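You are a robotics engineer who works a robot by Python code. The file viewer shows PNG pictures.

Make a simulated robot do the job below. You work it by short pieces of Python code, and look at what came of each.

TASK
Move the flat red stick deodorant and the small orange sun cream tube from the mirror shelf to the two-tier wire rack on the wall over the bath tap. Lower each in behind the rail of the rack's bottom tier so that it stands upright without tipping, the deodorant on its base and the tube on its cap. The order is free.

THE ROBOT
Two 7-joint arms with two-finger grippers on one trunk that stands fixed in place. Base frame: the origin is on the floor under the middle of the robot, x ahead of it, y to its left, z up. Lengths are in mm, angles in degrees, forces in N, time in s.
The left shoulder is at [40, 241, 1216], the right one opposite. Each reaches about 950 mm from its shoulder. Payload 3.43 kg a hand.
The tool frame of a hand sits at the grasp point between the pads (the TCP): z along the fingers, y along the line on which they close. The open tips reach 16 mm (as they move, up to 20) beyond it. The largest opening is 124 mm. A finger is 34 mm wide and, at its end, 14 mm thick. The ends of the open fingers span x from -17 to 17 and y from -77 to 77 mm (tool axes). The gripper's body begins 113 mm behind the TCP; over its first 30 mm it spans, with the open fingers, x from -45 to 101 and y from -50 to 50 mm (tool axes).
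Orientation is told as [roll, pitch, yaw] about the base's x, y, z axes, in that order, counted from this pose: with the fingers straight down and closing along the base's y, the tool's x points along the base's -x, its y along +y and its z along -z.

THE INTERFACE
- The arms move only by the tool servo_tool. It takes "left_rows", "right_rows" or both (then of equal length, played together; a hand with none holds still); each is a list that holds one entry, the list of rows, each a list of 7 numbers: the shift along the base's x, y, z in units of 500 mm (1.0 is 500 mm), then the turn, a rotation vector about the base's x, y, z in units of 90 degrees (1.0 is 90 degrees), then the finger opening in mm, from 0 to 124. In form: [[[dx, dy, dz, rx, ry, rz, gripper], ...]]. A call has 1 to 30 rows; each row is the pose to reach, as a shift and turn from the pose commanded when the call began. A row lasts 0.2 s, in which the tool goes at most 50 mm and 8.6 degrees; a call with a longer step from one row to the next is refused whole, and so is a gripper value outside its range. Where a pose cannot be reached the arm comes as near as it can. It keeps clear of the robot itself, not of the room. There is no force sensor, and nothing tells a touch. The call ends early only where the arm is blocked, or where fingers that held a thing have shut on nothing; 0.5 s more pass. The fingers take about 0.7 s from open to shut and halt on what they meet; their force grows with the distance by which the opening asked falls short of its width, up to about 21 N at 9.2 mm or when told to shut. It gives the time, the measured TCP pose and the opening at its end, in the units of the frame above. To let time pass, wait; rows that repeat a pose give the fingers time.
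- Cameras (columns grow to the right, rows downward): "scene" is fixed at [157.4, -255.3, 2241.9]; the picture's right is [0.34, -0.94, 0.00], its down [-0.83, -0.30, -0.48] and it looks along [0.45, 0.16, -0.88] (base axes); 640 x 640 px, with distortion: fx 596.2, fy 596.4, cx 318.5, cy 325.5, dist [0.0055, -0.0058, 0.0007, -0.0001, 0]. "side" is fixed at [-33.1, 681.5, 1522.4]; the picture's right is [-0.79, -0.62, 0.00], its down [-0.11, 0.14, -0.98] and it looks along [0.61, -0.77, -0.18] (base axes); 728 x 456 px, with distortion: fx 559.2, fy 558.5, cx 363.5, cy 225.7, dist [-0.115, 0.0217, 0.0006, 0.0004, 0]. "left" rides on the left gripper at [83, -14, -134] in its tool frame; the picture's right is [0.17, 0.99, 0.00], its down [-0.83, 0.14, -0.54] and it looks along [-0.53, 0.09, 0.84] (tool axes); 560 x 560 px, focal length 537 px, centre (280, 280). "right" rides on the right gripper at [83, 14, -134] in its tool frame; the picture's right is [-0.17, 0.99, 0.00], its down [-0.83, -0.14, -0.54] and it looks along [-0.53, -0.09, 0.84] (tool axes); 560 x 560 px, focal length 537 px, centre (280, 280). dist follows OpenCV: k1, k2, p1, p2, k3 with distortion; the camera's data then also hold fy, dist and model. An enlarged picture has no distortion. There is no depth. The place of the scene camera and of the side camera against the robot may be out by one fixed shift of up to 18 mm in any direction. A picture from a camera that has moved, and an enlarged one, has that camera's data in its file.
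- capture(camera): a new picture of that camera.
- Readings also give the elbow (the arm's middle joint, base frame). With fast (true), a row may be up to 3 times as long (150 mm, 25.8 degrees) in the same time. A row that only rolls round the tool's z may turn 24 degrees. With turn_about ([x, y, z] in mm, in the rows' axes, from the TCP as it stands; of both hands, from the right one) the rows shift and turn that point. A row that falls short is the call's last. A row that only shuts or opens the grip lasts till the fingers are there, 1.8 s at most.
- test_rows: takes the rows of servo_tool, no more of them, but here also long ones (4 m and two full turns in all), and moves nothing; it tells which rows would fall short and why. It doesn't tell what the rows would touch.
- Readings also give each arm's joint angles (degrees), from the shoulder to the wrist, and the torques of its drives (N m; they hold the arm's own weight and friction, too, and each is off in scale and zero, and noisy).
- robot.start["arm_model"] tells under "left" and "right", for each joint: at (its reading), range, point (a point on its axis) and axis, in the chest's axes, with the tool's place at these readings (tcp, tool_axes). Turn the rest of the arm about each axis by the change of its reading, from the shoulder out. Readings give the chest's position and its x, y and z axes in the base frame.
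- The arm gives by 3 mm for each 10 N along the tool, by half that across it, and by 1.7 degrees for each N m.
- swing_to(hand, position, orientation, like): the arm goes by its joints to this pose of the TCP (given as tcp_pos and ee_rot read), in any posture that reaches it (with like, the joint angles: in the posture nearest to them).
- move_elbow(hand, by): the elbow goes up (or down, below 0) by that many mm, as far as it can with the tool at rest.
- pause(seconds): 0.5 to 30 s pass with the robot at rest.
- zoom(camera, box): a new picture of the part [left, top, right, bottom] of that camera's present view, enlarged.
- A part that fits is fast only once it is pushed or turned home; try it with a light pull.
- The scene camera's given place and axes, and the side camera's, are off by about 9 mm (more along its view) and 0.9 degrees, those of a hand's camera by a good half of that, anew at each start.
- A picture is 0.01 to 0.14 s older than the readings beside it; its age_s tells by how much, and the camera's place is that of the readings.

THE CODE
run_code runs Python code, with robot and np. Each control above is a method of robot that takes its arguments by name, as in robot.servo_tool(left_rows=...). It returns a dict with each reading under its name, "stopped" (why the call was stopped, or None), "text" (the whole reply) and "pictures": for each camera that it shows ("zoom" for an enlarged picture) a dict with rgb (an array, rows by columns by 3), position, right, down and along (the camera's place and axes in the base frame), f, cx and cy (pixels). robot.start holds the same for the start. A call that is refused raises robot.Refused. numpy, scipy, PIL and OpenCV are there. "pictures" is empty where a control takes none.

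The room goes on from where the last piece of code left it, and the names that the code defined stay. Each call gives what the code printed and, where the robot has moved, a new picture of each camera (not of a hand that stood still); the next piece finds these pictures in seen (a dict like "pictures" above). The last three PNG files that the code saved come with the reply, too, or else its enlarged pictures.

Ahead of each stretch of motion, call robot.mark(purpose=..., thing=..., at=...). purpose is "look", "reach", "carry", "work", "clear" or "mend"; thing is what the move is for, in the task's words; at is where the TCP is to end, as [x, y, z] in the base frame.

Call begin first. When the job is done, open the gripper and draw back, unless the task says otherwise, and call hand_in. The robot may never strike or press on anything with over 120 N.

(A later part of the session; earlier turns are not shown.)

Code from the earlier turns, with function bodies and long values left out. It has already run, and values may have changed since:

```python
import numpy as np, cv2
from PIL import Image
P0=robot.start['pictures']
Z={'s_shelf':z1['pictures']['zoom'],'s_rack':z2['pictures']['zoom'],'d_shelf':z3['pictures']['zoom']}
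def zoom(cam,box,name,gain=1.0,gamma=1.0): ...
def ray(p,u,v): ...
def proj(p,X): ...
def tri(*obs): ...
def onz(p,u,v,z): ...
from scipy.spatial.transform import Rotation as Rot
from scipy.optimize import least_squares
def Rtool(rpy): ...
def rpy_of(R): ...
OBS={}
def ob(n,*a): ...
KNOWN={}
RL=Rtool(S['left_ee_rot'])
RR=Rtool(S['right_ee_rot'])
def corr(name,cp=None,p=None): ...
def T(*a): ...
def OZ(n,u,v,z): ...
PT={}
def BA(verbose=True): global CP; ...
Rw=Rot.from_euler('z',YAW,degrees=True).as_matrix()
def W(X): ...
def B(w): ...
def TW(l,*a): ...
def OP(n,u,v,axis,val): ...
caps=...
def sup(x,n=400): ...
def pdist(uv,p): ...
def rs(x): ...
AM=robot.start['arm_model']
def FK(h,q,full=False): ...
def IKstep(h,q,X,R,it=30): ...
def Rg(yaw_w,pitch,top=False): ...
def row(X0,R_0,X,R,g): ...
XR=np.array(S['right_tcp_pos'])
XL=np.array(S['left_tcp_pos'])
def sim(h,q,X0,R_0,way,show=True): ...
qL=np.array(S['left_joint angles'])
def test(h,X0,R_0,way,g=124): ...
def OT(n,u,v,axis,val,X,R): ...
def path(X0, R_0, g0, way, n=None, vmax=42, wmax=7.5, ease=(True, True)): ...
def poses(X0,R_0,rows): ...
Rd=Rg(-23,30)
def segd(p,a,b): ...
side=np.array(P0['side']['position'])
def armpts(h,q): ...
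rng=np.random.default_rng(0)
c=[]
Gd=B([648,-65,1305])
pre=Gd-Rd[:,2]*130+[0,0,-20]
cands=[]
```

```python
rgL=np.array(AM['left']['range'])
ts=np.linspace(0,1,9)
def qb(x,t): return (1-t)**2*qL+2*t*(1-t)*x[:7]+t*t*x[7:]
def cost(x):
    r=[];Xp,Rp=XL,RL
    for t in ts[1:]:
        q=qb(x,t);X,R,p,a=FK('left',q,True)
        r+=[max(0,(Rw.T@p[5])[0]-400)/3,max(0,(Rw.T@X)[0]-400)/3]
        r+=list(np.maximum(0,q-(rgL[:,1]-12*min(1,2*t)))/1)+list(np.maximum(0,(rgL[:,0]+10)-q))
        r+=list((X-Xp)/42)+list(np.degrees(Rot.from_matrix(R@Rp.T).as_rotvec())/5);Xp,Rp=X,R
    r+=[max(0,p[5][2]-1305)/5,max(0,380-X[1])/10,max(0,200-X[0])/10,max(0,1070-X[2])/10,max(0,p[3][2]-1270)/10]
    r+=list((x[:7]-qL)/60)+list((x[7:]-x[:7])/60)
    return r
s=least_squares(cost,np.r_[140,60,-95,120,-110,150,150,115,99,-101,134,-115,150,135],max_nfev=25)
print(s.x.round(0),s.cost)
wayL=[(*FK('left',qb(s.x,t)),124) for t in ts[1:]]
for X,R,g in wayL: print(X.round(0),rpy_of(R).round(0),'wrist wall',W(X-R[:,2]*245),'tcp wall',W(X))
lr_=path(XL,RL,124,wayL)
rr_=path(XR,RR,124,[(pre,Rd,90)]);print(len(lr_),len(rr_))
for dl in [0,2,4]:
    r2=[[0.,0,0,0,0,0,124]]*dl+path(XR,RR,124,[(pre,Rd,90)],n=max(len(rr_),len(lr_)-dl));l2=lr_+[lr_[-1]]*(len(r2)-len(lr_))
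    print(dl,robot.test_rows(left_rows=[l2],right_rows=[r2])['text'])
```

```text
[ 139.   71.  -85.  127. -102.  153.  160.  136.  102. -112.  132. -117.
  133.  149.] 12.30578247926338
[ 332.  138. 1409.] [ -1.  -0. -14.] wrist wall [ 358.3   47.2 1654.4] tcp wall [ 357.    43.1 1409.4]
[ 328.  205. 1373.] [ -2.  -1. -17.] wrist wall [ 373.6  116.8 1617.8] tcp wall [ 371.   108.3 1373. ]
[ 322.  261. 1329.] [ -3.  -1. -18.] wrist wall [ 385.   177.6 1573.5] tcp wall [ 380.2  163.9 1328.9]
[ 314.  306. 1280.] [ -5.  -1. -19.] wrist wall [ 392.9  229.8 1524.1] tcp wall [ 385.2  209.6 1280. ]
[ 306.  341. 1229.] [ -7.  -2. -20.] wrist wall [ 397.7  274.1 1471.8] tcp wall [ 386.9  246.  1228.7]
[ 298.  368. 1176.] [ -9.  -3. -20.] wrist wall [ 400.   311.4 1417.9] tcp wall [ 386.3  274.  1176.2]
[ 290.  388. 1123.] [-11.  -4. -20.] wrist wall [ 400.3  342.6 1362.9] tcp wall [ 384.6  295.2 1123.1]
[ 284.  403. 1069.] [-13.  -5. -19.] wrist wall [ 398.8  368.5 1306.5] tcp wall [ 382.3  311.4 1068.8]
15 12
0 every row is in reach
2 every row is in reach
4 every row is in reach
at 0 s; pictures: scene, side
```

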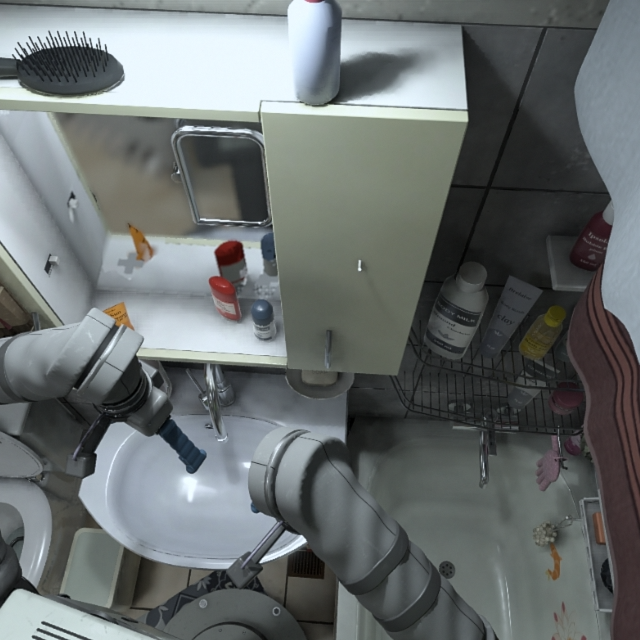

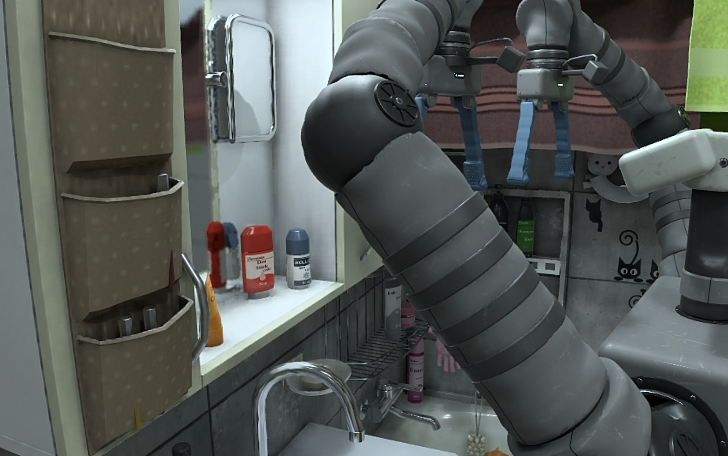

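```python
Gd=B([648,-65,1300]);pre=Gd-Rd[:,2]*105+[0,0,-17]
r2=[[0.,0,0,0,0,0,124]]*2+path(XR,RR,124,[(pre,Rd,74)],n=13);l2=lr_
print(robot.test_rows(left_rows=[l2],right_rows=[r2])['text'])
robot.mark(purpose='reach',thing='flat red stick deodorant',at=[float(v) for v in pre])
r=robot.servo_tool(left_rows=[l2],right_rows=[r2]);print(r['text'])
CX,CR,CG=pre,Rd,74
last=r
```

```text
every row is in reach
clock: 3.8
left_tcp_pos: [283.2, 402.1, 1068.6]
left_ee_rot: [-13.4, -4.8, -19.4]
left_opening: 124.0
left_joint angles: [118.5, 101.5, -96.8, 132.3, -112.0, 126.3, 151.6]
left_joint torques: [5.66, -7.08, 7.88, -0.84, 0.2, 0.26, 0.2]
left_elbow: [3.6, 607.5, 1193.8]
right_tcp_pos: [552.0, 125.8, 1335.3]
right_ee_rot: [0.4, -59.9, -7.7]
right_opening: 72.9
right_joint angles: [137.3, -5.3, -99.1, 86.4, -135.5, 106.6, -116.3]
right_joint torques: [16.76, 8.75, 6.51, -5.29, -0.91, -0.46, -0.06]
right_elbow: [286.8, -174.7, 1478.9]
left joints allow a turn about the tool's z of: [320.0, -20.0]
right joints allow a turn about the tool's z of: [300.0, -60.0]
chest position: [-0.7, 0.2, 1214.7]
chest axes: [[1.0, 0.0, 0.0], [0.0, 1.0, 0.0], [0.0, 0.0, 1.0]]
at 4 s; pictures: scene, right, left, side
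```

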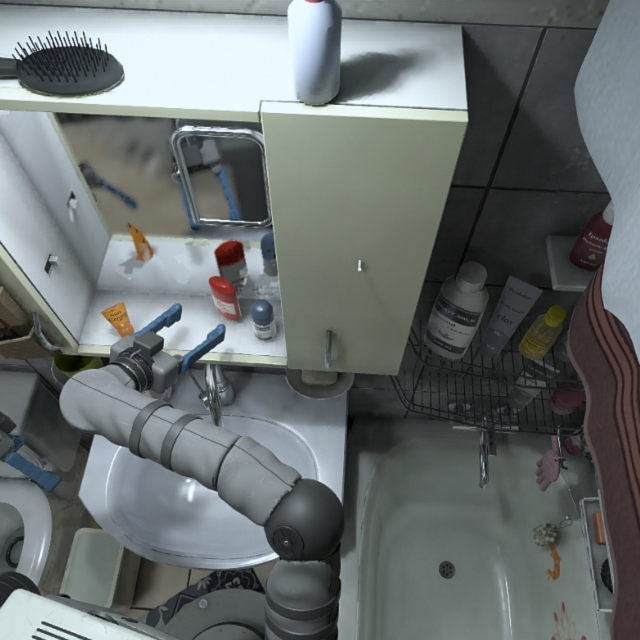

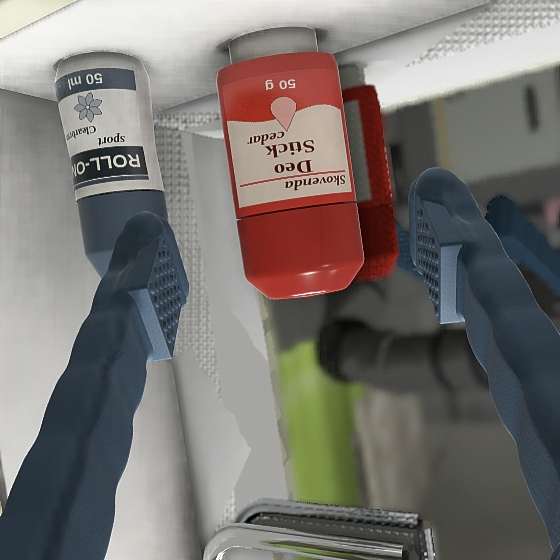

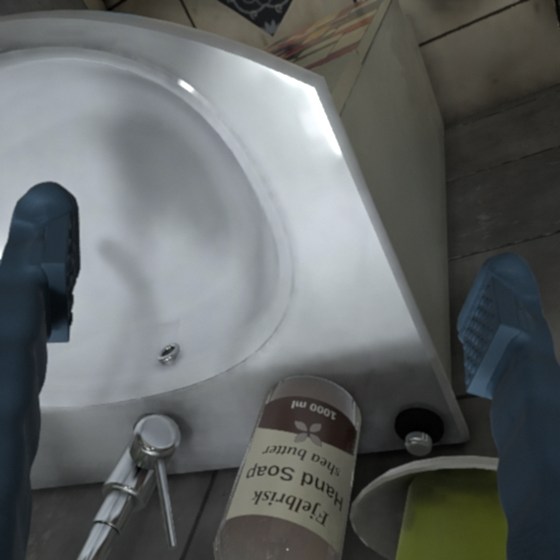

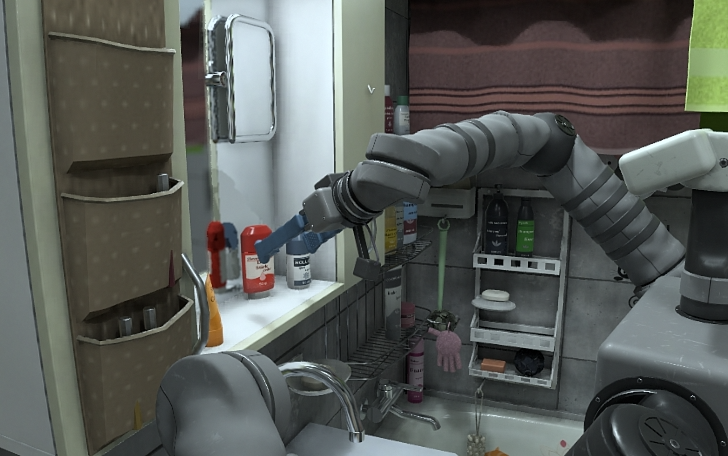

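```python
Z['r_1']=seen['right'];Z['s_1']=seen['scene'];Z['d_1']=seen['side']
zoom('right',[40,10,380,350],'r_deo1')
zoom('side',[230,160,430,300],'d_hand1',1.1,0.8)
zoom('scene',[90,260,250,420],'s_hand1')
```

```text
at 4 s; pictures: r_deo1.png, d_hand1.png, s_hand1.png
```

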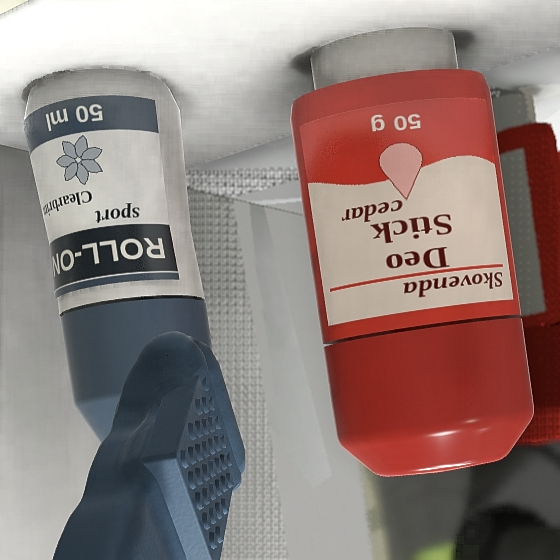

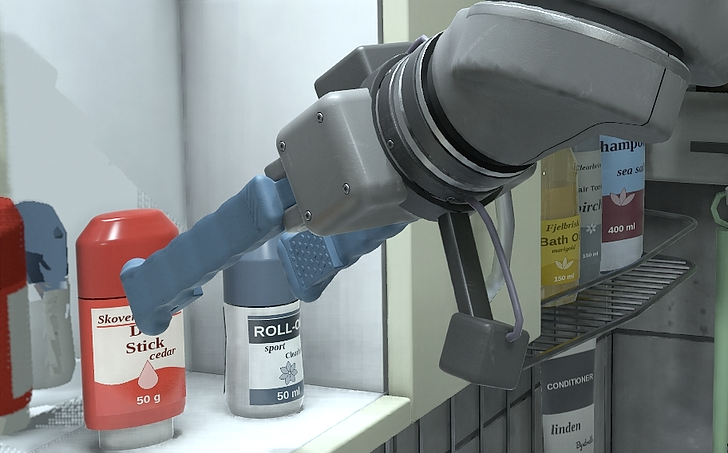

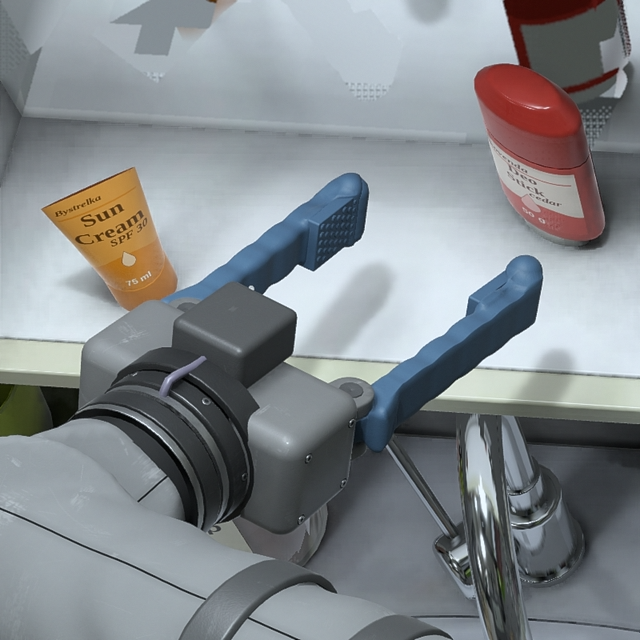

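```python
ob('drop','r_deo1',407,200);ob('flower','r_deo1',79,160.5)
ob('labTR','d_deo',357,184,'s_deo',254,283,'l_shelf',344,448,'r_deo1',328,325)
ob('labTL','d_deo',224,208,'r_deo1',513,299)
ob('cedar','d_deo',347,268,'s_deo',235,325,'l_shelf',361,380,'r_deo1',343,217)
X1=np.array(last['right_tcp_pos']);R1=Rtool(last['right_ee_rot'])
KNOWN['a1']=X1+R1@[-10,44,12];ob('a1','s_hand1',350,190,'d_hand1',138,276)
KNOWN['a2']=X1+R1@[-10,-44,12];ob('a2','s_hand1',524,273)
KNOWN['a3']=X1+R1@[10,44,12];ob('a3','d_hand1',153,317)
BA(False)
for n in ['wr2','wr8','wf2','wf8','drop','flower','labTR','labTL']: print(n,W(PT[n]))
caps2=caps+[('r_deo1',[(327,344),(345,340),(400,331),(460,322),(505,316),(520,316)])]
def rs(x):
    r=[]
    for n,pts in caps2:
        uv=proj(corr(n),sup(x))
        r+=[pdist(uv,np.array(p))/2 for p in pts]
    for n,a,b in [('d_deo',204,357),('l_shelf',335,484),('r_deo1',324,522)]:
        uv=proj(corr(n),sup(x));r+=[(uv[:,0].min()-a)/2,(uv[:,0].max()-b)/2]
    r+=[(x[6]-2.5)/.5]
    return r
s=least_squares(rs,[647,-64,1312,-23,13,28,2.5]);print(s.x.round(1),np.abs(s.fun).max());DEO=s.x
TW('deo top','s_deo',177,150,'d_deo',278,66)
TW('rollon top','s_deo',415,282,'d_deo',473,76)
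TW('shelf inner corner','d_deo',655,333,'l_shelf',53,239,'s_deo',561,588)
TW('tube crimp R','s_tube',311,185,'d_tube',315,31)
for u,v in [(440,374),(515,389),(528,335),(453,314)]: print('cam housing',OT('d_hand1',u,v,1,33,X1,R1))
def OV(n,u,v,C,yaw):
    # on the upright plane through wall point C that faces along yaw: gives (left, z)
    o,d=ray(corr(n),u,v);o=Rw.T@o;d=Rw.T@d;f=np.array([np.cos(np.radians(yaw)),np.sin(np.radians(yaw)),0]);l=np.array([-f[1],f[0],0])
    C=np.array([C[0],C[1],0]);p=o+d*((C-o)@f)/(d@f);return np.array([(p-C)@l,p[2]]).round(1)
print('base',[OV('r_deo1',u,v,DEO,-22) for u,v in [(311,56),(453,33),(315,88),(458,68),(292,103),(487,77),(324,345),(522,316),(378,473),(505,457)]])
print('base front',OV('r_deo1',385,29,DEO[:2]-np.array([.93,-.37])*10,-22))
print('rollon',[OV('r_deo1',u,v,DEO,-22) for u,v in [(204,298),(180,110),(60,318)]])
```

```text
lf- s_fing [-0.6 -1. ]
   tB r_padB [-1.1  0.2]
   a1 d_hand1 [-0.5  1.7]
   a3 d_hand1 [-0.7  1.9]
[[ -7.3   -0.53   6.49   0.31  -0.19  -0.18]
 [-10.9    5.42  -0.89  -0.33   0.12   0.45]
 [ -1.59  -0.06  -1.85  -0.05   0.43   0.04]
 [ -5.55   2.91   1.44  -0.27   0.39   0.02]]
wr2 [ 697.7 -462.4  925.3]
wr8 [ 698.3 -582.9  925.3]
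wf2 [ 603.  -462.3  925.3]
wf8 [ 582.5 -582.6  925.3]
drop [ 633.7  -57.5 1281.9]
flower [ 595.7 -130.8 1259.4]
labTR [ 629.4  -84.1 1309.8]
labTL [ 653.   -39.6 1310.1]
[ 646.5  -64.4 1314.6  -25.    12.9   27.8    2.4] 0.8810780223245153
deo top [ 640.8  112.9 1353.8] wall [ 647.4  -64.7 1353.8] [1.2, 1.2]
rollon top [ 630.3   32.  1338.6] wall [ 615.4 -139.8 1338.6] [1.1, 1.1]
shelf inner corner [ 594.8  -23.8 1236.3] wall [ 566.2 -183.9 1236.3] [0.9, 0.1, 0.8]
tube crimp R [ 557.1  268.8 1326.9] wall [ 609.1  108.  1326.9] [0.0, 0.0]
cam housing [  89.8   33.  -143.3]
cam housing [ 107.7   33.  -178.6]
cam housing [  92.4   33.  -194.9]
cam housing [  72.1   33.  -162. ]
base [array([ -19.8, 1235.4]), array([  19.5, 1236.5]), array([ -20. , 1244.2]), array([  19.5, 1245.9]), array([ -27., 1247.]), array([  26.9, 1249.7]), array([ -28.1, 1314.3]), array([  27.4, 1314.7]), array([ -18.2, 1352. ]), array([  17.5, 1352.4])]
base front [   2.  1236.2]
rollon [array([ -60.1, 1296. ]), array([ -58.7, 1243.3]), array([-103.1, 1295.1])]
at 4 s; pictures: none, as the robot has not moved
```

```python
def go(way,purpose,thing,extra=None,dry=False,**kw):
    global CX,CR,CG,last
    rows=path(CX,CR,CG,way,**kw) if way else []
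    base=rows[-1][:6] if rows else [0.]*6
    for g in (extra or []): rows=rows+[base+[float(g)]]
    t=robot.test_rows(right_rows=[rows])['text'];print(len(rows),'rows:',t)
    if dry or 'every row' not in t: return rows
    X,R=poses(CX,CR,rows)[-1]
    robot.mark(purpose=purpose,thing=thing,at=[float(v) for v in X])
    last=robot.servo_tool(right_rows=[rows]);CX,CR,CG=X,R,rows[-1][6]
    rep();return rows
def rep():
    print('stopped',last['stopped'],'t',last['clock'],'tcp wall',W(last['right_tcp_pos']),'aim',W(CX),'rot',last['right_ee_rot'],'aim',rpy_of(CR).round(1),'open',last['right_opening'])
    print('q',last['right_joint angles'],'tq',last['right_joint torques'],'elbow',last['right_elbow'])
DEO_N='flat red stick deodorant';TUBE_N='small orange sun cream tube'
Rd=Rg(-25.5,30);Gd=B([646.5+1.5,-64.4-0.7,1302])
go([(Gd,Rd,74)],'reach',DEO_N,extra=[44],vmax=32);
```

```text
6 rows: every row is in reach
stopped None t 6.0 tcp wall [ 648.9  -69.2 1301.8] aim [ 648.   -65.1 1302. ] rot [0.3, -60.0, -10.3] aim [  0.  -60.   -9.8] open 51.4
q [128.3, -6.4, -103.6, 75.6, -139.7, 100.2, -118.6] tq [20.27, 6.29, 6.88, -4.24, -0.52, -0.23, -0.05] elbow [322.3, -170.4, 1434.4]
at 6 s; pictures: scene, right, side
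```

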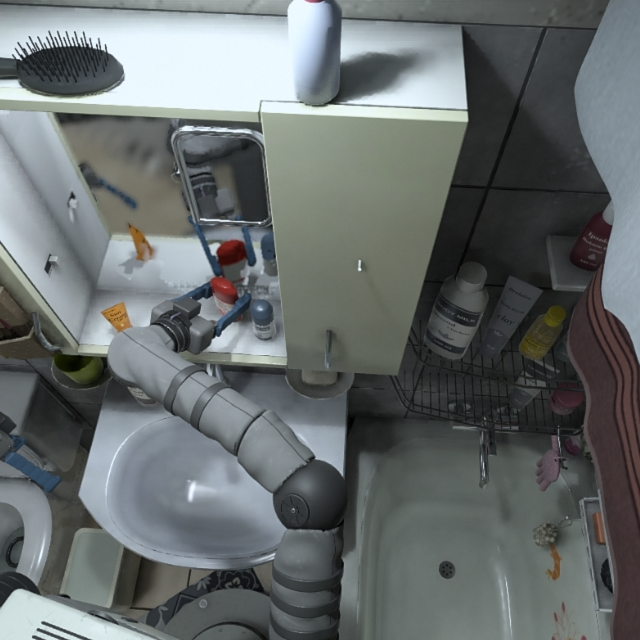

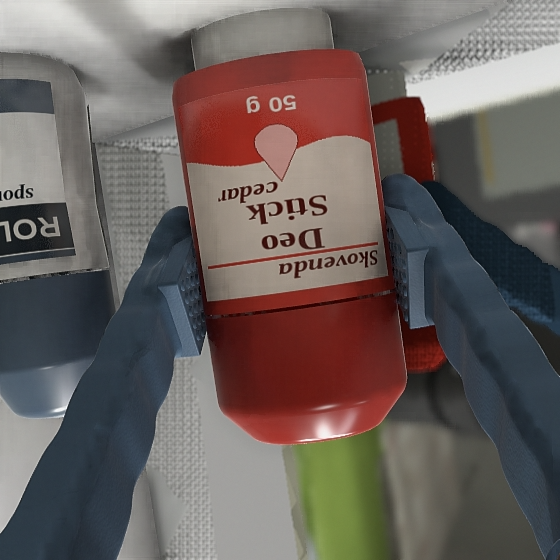

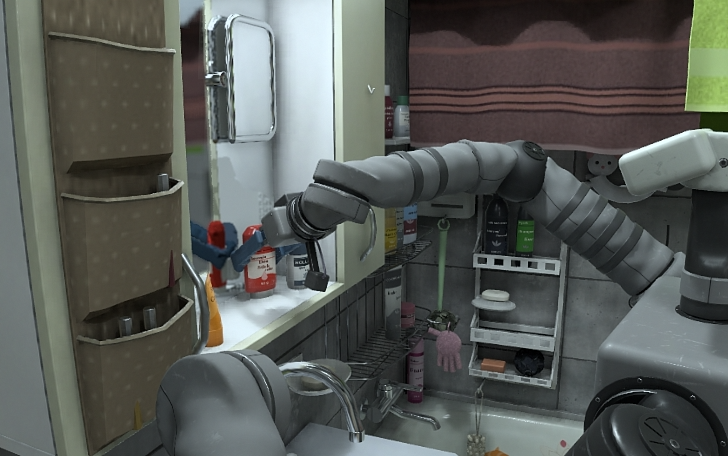

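```python
Z['r_2']=seen['right'];Z['s_2']=seen['scene'];Z['d_2']=seen['side']
p=P0['right'];MC=RR.T@np.stack([p['right'],p['down'],p['along']],1);OC=RR.T@(p['position']-XR)
def toolpose(p):
    R=np.stack([p['right'],p['down'],p['along']],1)@np.linalg.inv(MC);R=Rot.from_matrix(R).as_matrix();return p['position']-R@OC,R
X2,R2=toolpose(seen['right']);print(W(X2),rpy_of(R2),OC)
print(W(FK('right',last['right_joint angles'])[0]))
zoom('side',[215,160,395,310],'d_hand2',1.1,0.8)
zoom('scene',[165,250,285,370],'s_hand2')
zoom('right',[120,0,460,340],'r_deo2')
print(proj(corr('r_2'),PT['drop']),proj(corr('d_hand2'),PT['drop']))
```

```text
[ 647.6  -69.2 1303.1] [  0.35182788 -59.99155172 -10.46531933] [  83.26081881   14.42354569 -132.02991093]
[ 649.2  -68.5 1301.5]
[[294.83525198 184.2165287 ]] [[238.43886505 335.35235949]]
at 6 s; pictures: d_hand2.png, s_hand2.png, r_deo2.png
```

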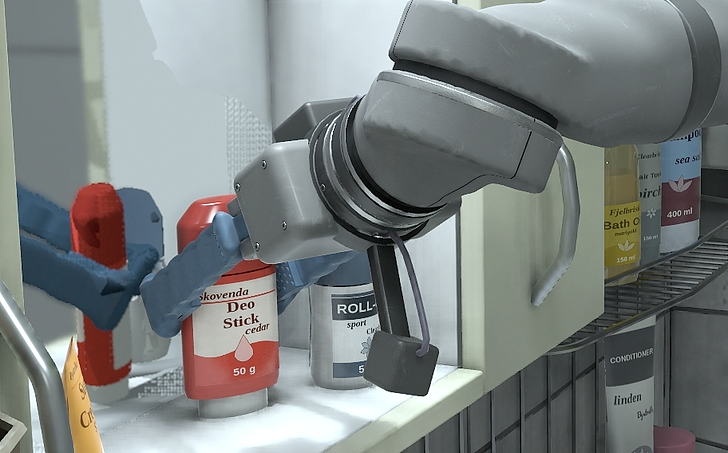

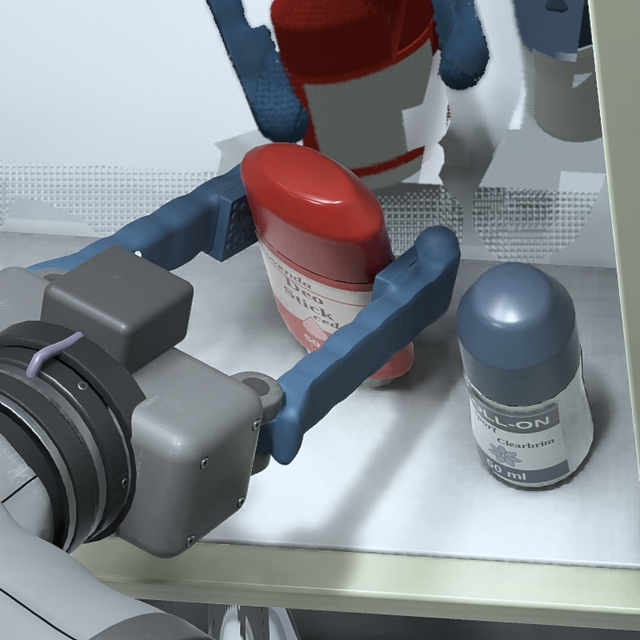

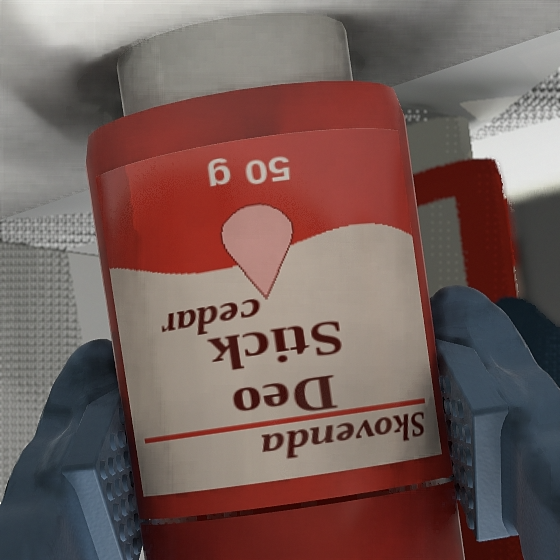

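```python
Rdeo0=Rw@Rot.from_euler('z',-26,degrees=True).as_matrix();Odeo0=B([646.5,-64.4,1236.3])
DM={n:Rdeo0.T@(PT[n]-Odeo0) for n in ['drop','labTR','labTL','cedar']};DM['top']=np.array([0,0,117.5])
print(DM)
def fitpose(M,obs,O,R):
    def f(x):
        Rr=Rot.from_rotvec(x[3:]).as_matrix()@R
        return np.concatenate([(proj(corr(im),O+x[:3]+Rr@M[n])[0]-[u,v])*550/Z[im]['f'] for n,im,u,v in obs])
    s=least_squares(f,np.zeros(6));Rr=Rot.from_rotvec(s.x[3:]).as_matrix()@R
    print('base wall',W(O+s.x[:3]),'euler wall',Rot.from_matrix(Rw.T@Rr).as_euler('xyz',degrees=True).round(1),'res',np.abs(s.fun).max().round(2))
    return O+s.x[:3],Rr
Od,Rdd=fitpose(DM,[('drop','r_deo2',267,299),('labTR','r_deo2',143,495),('labTL','r_deo2',442,454),('cedar','r_deo2',163,329),('drop','d_hand2',244,334),('cedar','d_hand2',269,326),('labTR','d_hand2',275,273),('top','s_hand2',310,172)],Odeo0,Rdeo0)
print('in tool',R2.T@(Od-X2))
print('box',[OT('d_hand1',u,v,1,16,X1,R1) for u,v in [(315,82),(362,45)]])
# rail height: bring the curves of two cameras together
for z in [960,964,968,972]:
    a=np.array([OP('s_rackL',u,v,2,z) for u,v in [(240,363),(337,386),(430,410),(570,443)]]);b=np.array([OP('r_rackL',u,v,2,z) for u,v in [(270,130),(150,175),(10,230)]])
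    print(z,[np.polyval(np.polyfit(c[:,1],c[:,0],1),[-493,-593]).round(1) for c in (a,b)])
for z in [1164,1168,1172]:
    a=np.array([OP('s_top',u,v,2,z) for u,v in [(200,410),(350,444),(500,478),(620,502)]]);b=np.array([OP('r_top',u,v,2,z) for u,v in [(400,177),(250,224),(100,271),(10,300)]])
    print(z,[np.polyval(np.polyfit(c[:,1],c[:,0],1),[-493,-593]).round(1) for c in (a,b)])
print('cond', [OP('r_rackR',u,v,0,638) for u,v in [(297,240),(291,350),(283,505)]])
zoom('side',[320,215,480,395],'d_rack2',1.3,0.7);
```

```text
{'drop': array([-14.57760376,   0.60267438,  45.57609879]), 'labTR': array([ -6.74340852, -25.24320279,  73.48567308]), 'labTL': array([-5.06923972, 25.14689786, 73.76408523]), 'cedar': array([-10.76091048, -16.92303167,  46.39664612]), 'top': array([  0. ,   0. , 117.5])}
base wall [ 646.1  -67.9 1235.2] euler wall [ -0.1   0.2 -25.9] res 1.66
in tool [59.77678094  0.29185961 32.25263994]
box [array([ -44.6,   16. , -116.2]), array([ -44.5,   16. , -150.4])]
960 [array([594. , 575.3]), array([596.3, 579.8])]
964 [array([592.3, 573.6]), array([593.1, 576.5])]
968 [array([590.6, 571.9]), array([589.9, 573.3])]
972 [array([588.9, 570.2]), array([586.7, 570.2])]
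1164 [array([597.3, 580.2]), array([601. , 582.9])]
1168 [array([595.3, 578.2]), array([596.1, 578. ])]
1172 [array([593.3, 576.2]), array([591.2, 573.1])]
cond [array([ 638. , -670.7,  949.6]), array([ 638. , -664.9, 1038.3]), array([ 638. , -657.9, 1140. ])]
at 6 s; pictures: d_rack2.png
```

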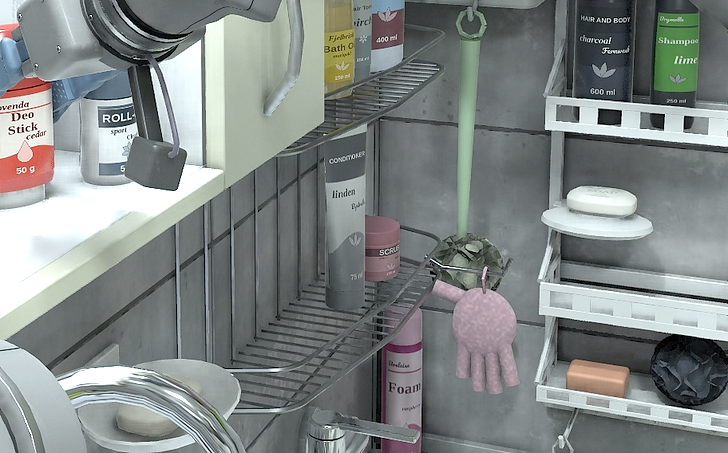

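```python
wp=[([640,-62,1324],-25.5),([555,-52,1335],-24),([475,-150,1310],-19),([452,-330,1215],-13),([485,-525,1095],-7),([550,-585,1064],-5),([602,-590,1060],-5),([630,-593,1040],-5),([635,-593,1015],-5)]
way=[(B(p),Rg(y,30),44) for p,y in wp]
rows=go(way,'carry',DEO_N,dry=True,vmax=38)
for X,R in poses(CX,CR,rows): print(W(X))
sim('right',last['right_joint angles'],CX,CR,[(X,R) for X,R,g in way]);
```

```text
26 rows: every row is in reach
[ 645.1  -63.6 1314.6]
[ 626.1  -59.2 1328.5]
[ 589.6  -54.4 1333.4]
[ 552.7  -52.1 1335. ]
[ 521.2  -69.9 1331. ]
[ 498.6  -98.4 1324.2]
[ 481.7 -130.4 1315.9]
[ 471.6 -164.3 1304.9]
[ 464.8 -197.6 1290.1]
[ 459.5 -230.1 1273. ]
[ 455.6 -262.2 1254.8]
[ 453.1 -294.1 1235.9]
[ 452.  -326.1 1217.2]
[ 452.7 -358.1 1198.5]
[ 455.2 -389.6 1179. ]
[ 459.2 -420.7 1159.2]
[ 464.7 -451.6 1139.5]
[ 471.8 -482.5 1120.1]
[ 480.9 -513.3 1101.6]
[ 495.1 -543.3 1085.4]
[ 518.9 -568.7 1072.7]
[ 550.5 -585.1 1063.9]
[ 587.3 -588.8 1061.5]
[ 621.6 -592.3 1050.2]
[ 633.7 -593.  1027.9]
[ 635. -593. 1015.]
[ 640.  -62. 1324.] [ 131.   -7. -103.   75. -138.  101. -121.] err 0.0 elbow [ 318. -167. 1445.] wrist [ 424.  150. 1447.]
[ 555.  -52. 1335.] [ 138.   -2.  -99.   91. -136.  108. -116.] err 0.0 elbow [ 290. -199. 1482.] wrist [ 338.  131. 1458.]
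[ 475. -150. 1310.] [ 139.   19.  -97.  120. -138.  107. -111.] err 0.0 elbow [ 276. -334. 1482.] wrist [ 286.   -4. 1433.]
[ 452. -330. 1215.] [ 130.   56. -108.  140. -151.   90. -118.] err 0.0 elbow [ 223. -527. 1359.] wrist [ 313. -205. 1338.]
[ 485. -525. 1095.] [ 116.   80. -118.  122. -145.   46. -136.] err 0.0 elbow [ 126. -598. 1241.] wrist [ 399. -406. 1218.]
[ 550. -585. 1064.] [ 111.   72. -121.  102. -132.   28. -142.] err 0.0 elbow [ 177. -581. 1251.] wrist [ 479. -454. 1187.]
[ 602. -590. 1060.] [ 108.   63. -120.   92. -127.   24. -142.] err 0.0 elbow [ 225. -556. 1260.] wrist [ 531. -445. 1182.]
[ 630. -593. 1040.] [ 104.   58. -120.   85. -125.   20. -141.] err 0.0 elbow [ 253. -539. 1254.] wrist [ 558. -440. 1162.]
[ 635. -593. 1015.] [ 100.   57. -118.   83. -129.   19. -137.] err 0.0 elbow [ 260. -535. 1240.] wrist [ 563. -438. 1138.]
at 6 s; pictures: scene, side
```

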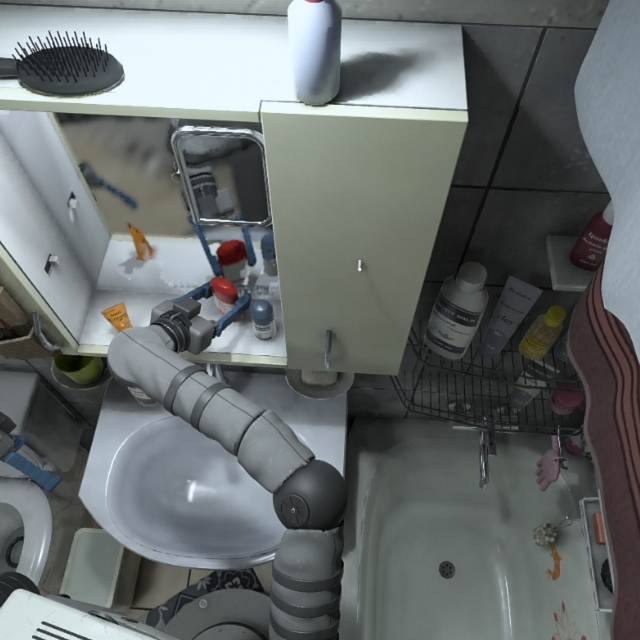

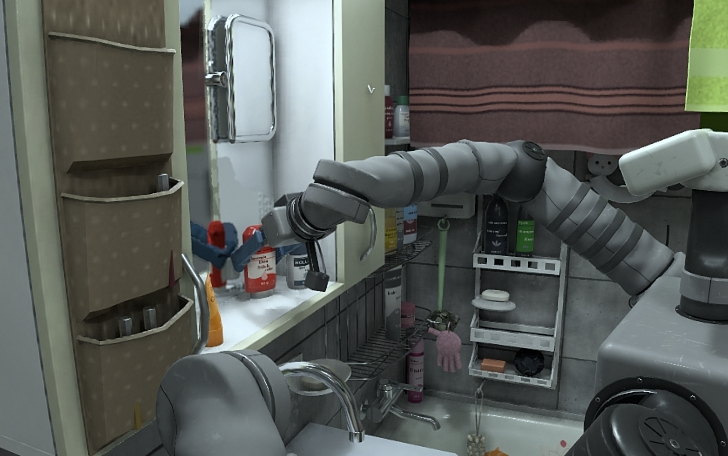

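```python
go(way[:5]+[(B([535,-582,1064]),Rg(-5,30),44)],'carry',DEO_N,vmax=40);
```

```text
22 rows: every row is in reach
stopped None t 10.9 tcp wall [ 535.1 -582.3 1063.4] aim [ 535. -582. 1064.] rot [0.1, -59.9, 10.2] aim [ -0.  -60.   10.7] open 51.4
q [110.4, 74.4, -119.1, 105.1, -133.9, 30.3, -142.0] tq [16.29, -6.5, 11.76, -0.07, -0.34, -0.66, -0.06] elbow [158.9, -584.8, 1244.1]
at 11 s; pictures: scene, right, side
```

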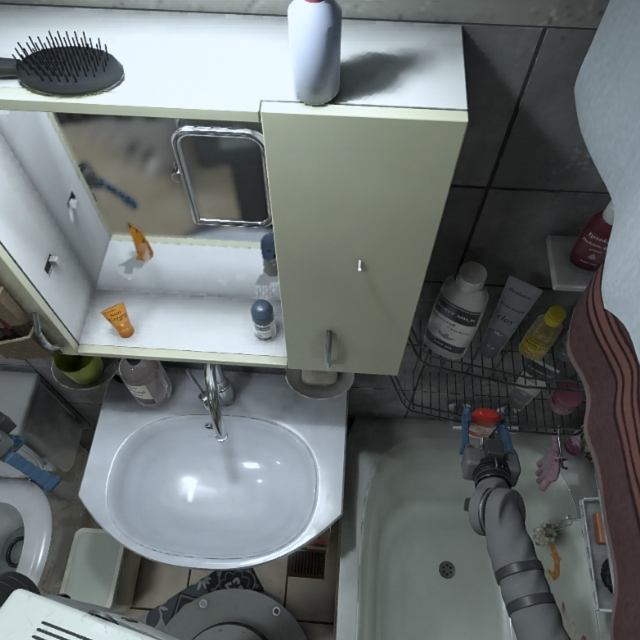

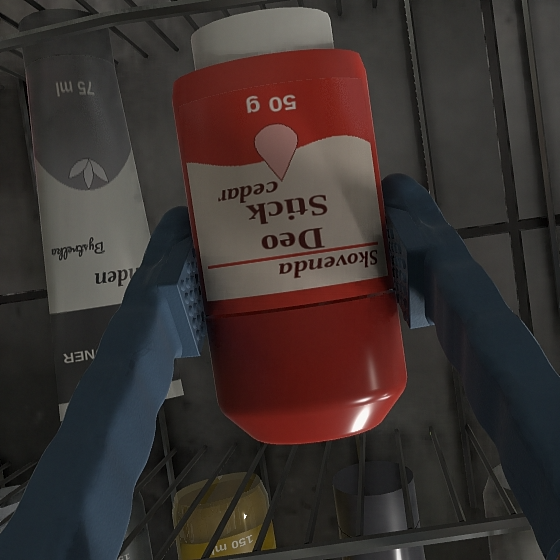

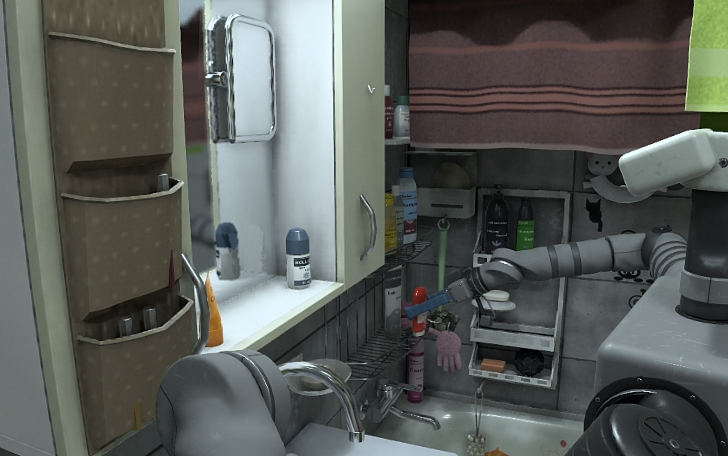

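```python
Z['r_3']=seen['right'];X3,R3=toolpose(seen['right'])
def wb(k): return W(PT['wr2'])[1]+(k-2)*(W(PT['wr8'])[1]-W(PT['wr2'])[1])/6
def overlay(n,extra=[],gain=1.4,gamma=.65,wires=True):
    im=(np.clip((Z[n]['rgb']/255.)**gamma*gain,0,1)*255).astype(np.uint8).copy();c=corr(n);zw=PT['wr5'][2];aw=W(PT['wr5'])[0]
    if wires:
      for k in range(1,16):
        for a in [aw,635]:
            u,v=proj(c,B([a,wb(k),zw]))[0]
            if abs(u)<2000 and abs(v)<2000:
                cv2.circle(im,(int(round(u)),int(round(v))),1,(0,255,0),-1)
                if a==aw: cv2.putText(im,str(k),(int(u)+3,int(v)+14),0,.35,(255,255,0))
    for X in extra:
        u,v=proj(c,X)[0];cv2.circle(im,(int(round(u)),int(round(v))),1,(0,255,255),-1)
    Image.fromarray(im).save(n+'.png')
Otool=R2.T@(Od-X2);Rtl=R2.T@Rdd
def deo_pts(X,R):
    O=X+R@Otool;Rr=R@Rtl
    return [O+Rr@DM['drop'],O+Rr@DM['top']]+[O+Rr@[10*np.cos(t),19.7*np.sin(t),0] for t in np.linspace(0,2*np.pi,9)]
zoom('right',[0,0,400,200],'r_w3');overlay('r_w3',deo_pts(X3,R3)+[PT['leaf']])
zoom('side',[335,265,485,385],'d_w3');overlay('d_w3',deo_pts(X3,R3))
zoom('scene',[430,355,550,475],'s_w3');overlay('s_w3',deo_pts(X3,R3))
print(OP('r_3',183,394,0,638),T('r_3',183,394,'r_rackR',283,513))
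```

```text
[ 638.  -664.1 1122.8] (array([ 814.3, -470.3, 1128.1]), [1.6, 1.6])
at 11 s; pictures: r_w3.png, d_w3.png, s_w3.png
```

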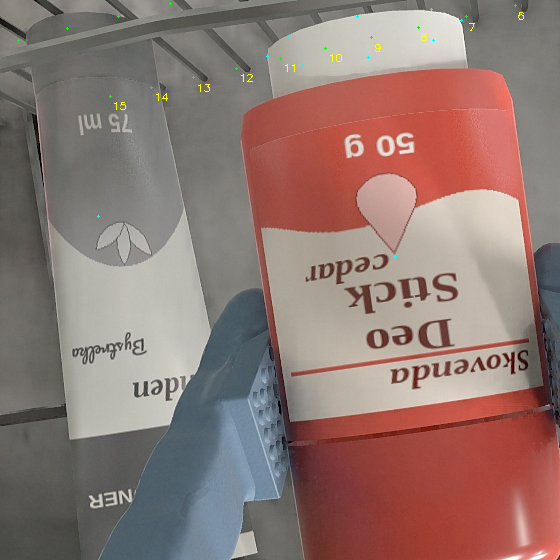

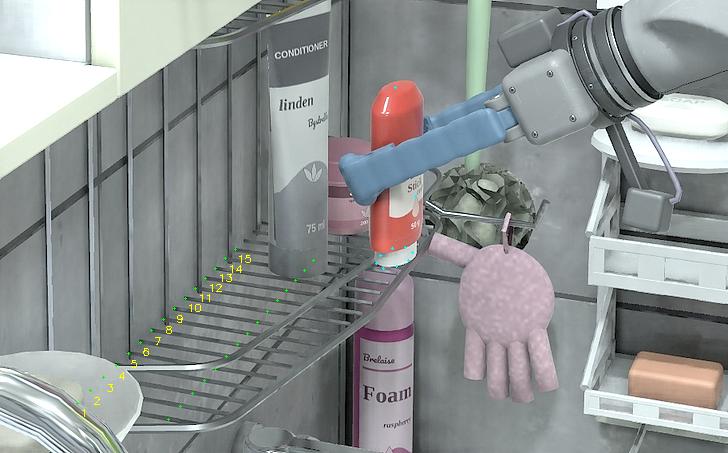

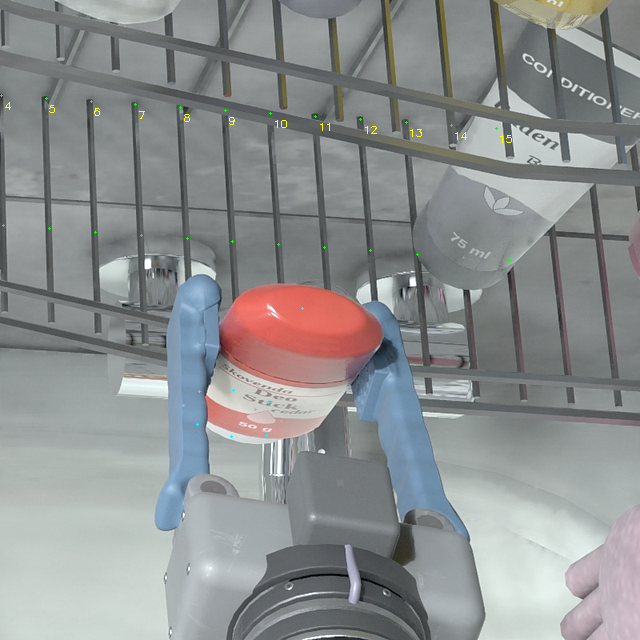

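```python
for k,v in {6:(523,16),7:(476,22),12:(247,71),13:(207,79)}.items(): ob(f'wr{k}','r_w3',*v)
ob('wr13','s_w3',406,120)
OBS['leaf']=[o for o in OBS['leaf'] if o[0]!='s_rack'];ob('leaf','r_w3',123,222,'s_w3',498,215)
ob('drop3','r_w3',394,254,'s_w3',264,401,'d_w3',418,197)
ob('top3','s_w3',305,306,'d_w3',400,83)
BA(False)
for n in ['wr2','wr8','wr12','wf2','wf8','drop','flower','leaf','drop3','top3']: print(n,W(PT[n]))
print([W(x) for x in deo_pts(X3,R3)[:2]],W(X3),W(last['right_tcp_pos']))
```

```text
drop s_deo [1.2 0.1]
   leaf r_rackR [ 1.4 -0.2]
   rf- d_fing [1.1 0.6]
   lf- s_fing [-1.5 -0.9]
   tB r_padB [-1.9  0.7]
   a1 d_hand1 [-0.8  1.8]
   a3 d_hand1 [-1.  2.]
[[-3.21  3.98 11.14  0.58 -0.47 -0.24]
 [-4.83  6.3   1.01 -0.27 -0.3   0.49]
 [-2.42 -0.64 -0.49 -0.21  0.57 -0.03]
 [-6.64  2.86  1.1  -0.35  0.77 -0.13]]
wr2 [ 699.8 -458.2  927.7]
wr8 [ 700.7 -578.2  927.7]
wr12 [ 701.6 -659.   927.2]
wf2 [ 605.1 -458.5  927.7]
wf8 [ 585.  -578.3  927.7]
drop [ 633.8  -57.2 1282.1]
flower [ 595.6 -130.3 1260.1]
leaf [ 627.6 -689.6  999.5]
drop3 [ 521.1 -580.7 1040.5]
top3 [ 531.7 -578.  1118.2]
[array([ 516.2, -579.7, 1041.5]), array([ 531.1, -581.4, 1113.3])] [ 532.5 -582.4 1063.7] [ 535.1 -582.3 1063.4]
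at 11 s; pictures: none, as the robot has not moved
```

```python
Rp=Rg(-5,30)
go([(B([600,-586,1061]),Rp,44),(B([631,-588.5,1042]),Rp,44),(B([637,-589,1010]),Rp,44)],'carry',DEO_N,vmax=24);
Z['r_4']=seen['right'];X4,R4=toolpose(seen['right'])
zoom('right',[60,0,460,160],'r_w4');overlay('r_w4',deo_pts(X4,R4)+[PT['leaf']])
zoom('side',[335,285,455,385],'d_w4');overlay('d_w4',deo_pts(CX,CR))
zoom('scene',[430,335,540,445],'s_w4');overlay('s_w4',deo_pts(CX,CR))
```

```text
8 rows: every row is in reach
stopped stopped in row 8 (right hand): the held thing left the tool; the commanded pose is now the measured one t 12.8 tcp wall [ 637.2 -587.4 1010.8] aim [ 637. -589. 1010.] rot [0.3, -60.0, 10.5] aim [ -0.  -60.   10.7] open 43.7
q [98.6, 57.0, -116.6, 83.0, -130.3, 18.9, -136.4] tq [21.58, -2.05, 10.67, -0.8, -0.17, -0.69, -0.07] elbow [261.6, -531.9, 1234.5]
at 13 s; pictures: scene, right, side, r_w4.png, d_w4.png, s_w4.png
```

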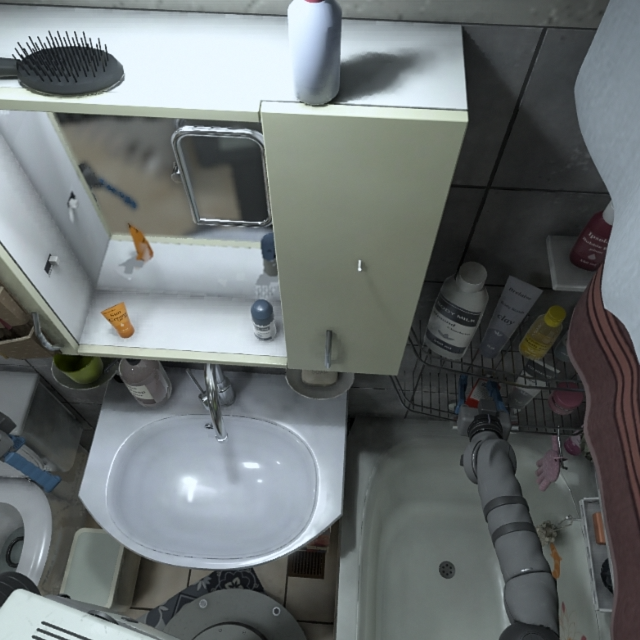

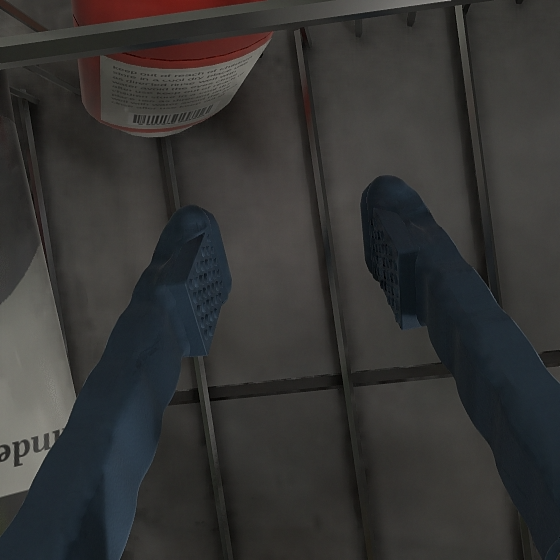

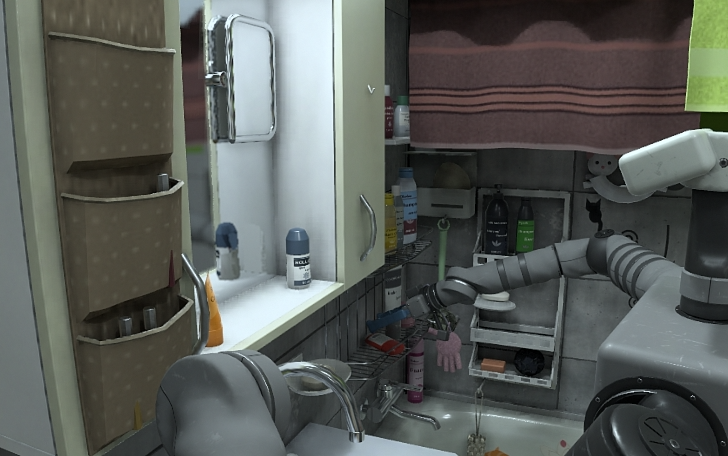

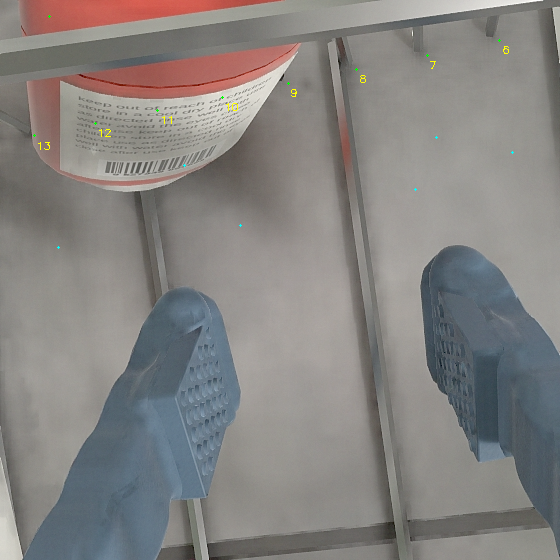

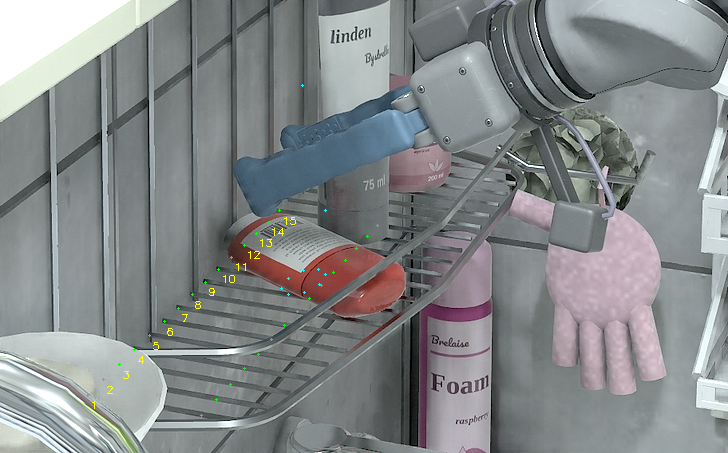

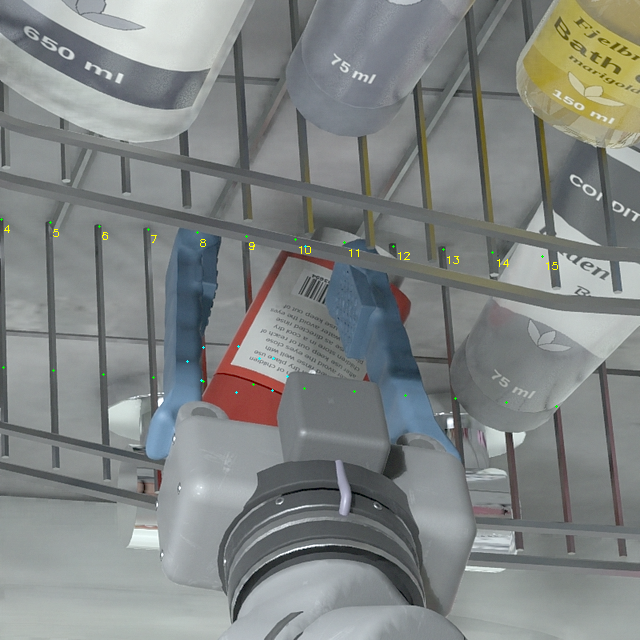

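```python
print(last['text'])
CX=(np.array(last['right_tcp_pos'])+X4)/2;CR=Rot.from_matrix([Rtool(last['right_ee_rot']),R4]).mean().as_matrix()
print(W(X4),rpy_of(R4),W(FK('right',last['right_joint angles'])[0]),rpy_of(FK('right',last['right_joint angles'])[1]))
zoom('right',[40,0,320,160],'r_f',1.4,.65)
zoom('side',[355,315,425,365],'d_f',1.4,.65)
zoom('scene',[455,362,525,432],'s_f',1.5,.65)
print('leaf',proj(corr('s_w4'),PT['leaf']))
```

```text
clock: 12.8
left_tcp_pos: [283.1, 402.2, 1068.8]
left_ee_rot: [-13.4, -4.8, -19.4]
left_opening: 124.0
left_joint angles: [118.4, 101.5, -96.7, 132.3, -112.0, 126.4, 151.5]
left_joint torques: [5.59, -6.89, 7.83, -0.91, 0.23, 0.21, 0.13]
left_elbow: [5.4, 606.5, 1193.0]
right_tcp_pos: [772.4, -393.1, 1010.8]
right_ee_rot: [0.3, -60.0, 10.5]
right_opening: 43.7
right_joint angles: [98.6, 57.0, -116.6, 83.0, -130.3, 18.9, -136.4]
right_joint torques: [21.58, -2.05, 10.67, -0.8, -0.17, -0.69, -0.07]
right_elbow: [261.6, -531.9, 1234.5]
right joints allow a turn about the tool's z of: [360.0, -90.0]
chest position: [-0.7, 0.2, 1214.7]
chest axes: [[1.0, 0.0, 0.0], [0.0, 1.0, 0.0], [0.0, 0.0, 1.0]]
stopped in row 8 (right hand): the held thing left the tool; the commanded pose is now the measured one
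[ 532.5 -582.4 1063.7] [ 3.06187892e-02 -5.98981150e+01  1.03739187e+01] [ 637.7 -588.6 1010.9] [  0.28578605 -59.95466678  10.58937826]
leaf [[538.26561306 348.22851135]]
at 13 s; pictures: r_f.png, d_f.png, s_f.png
```

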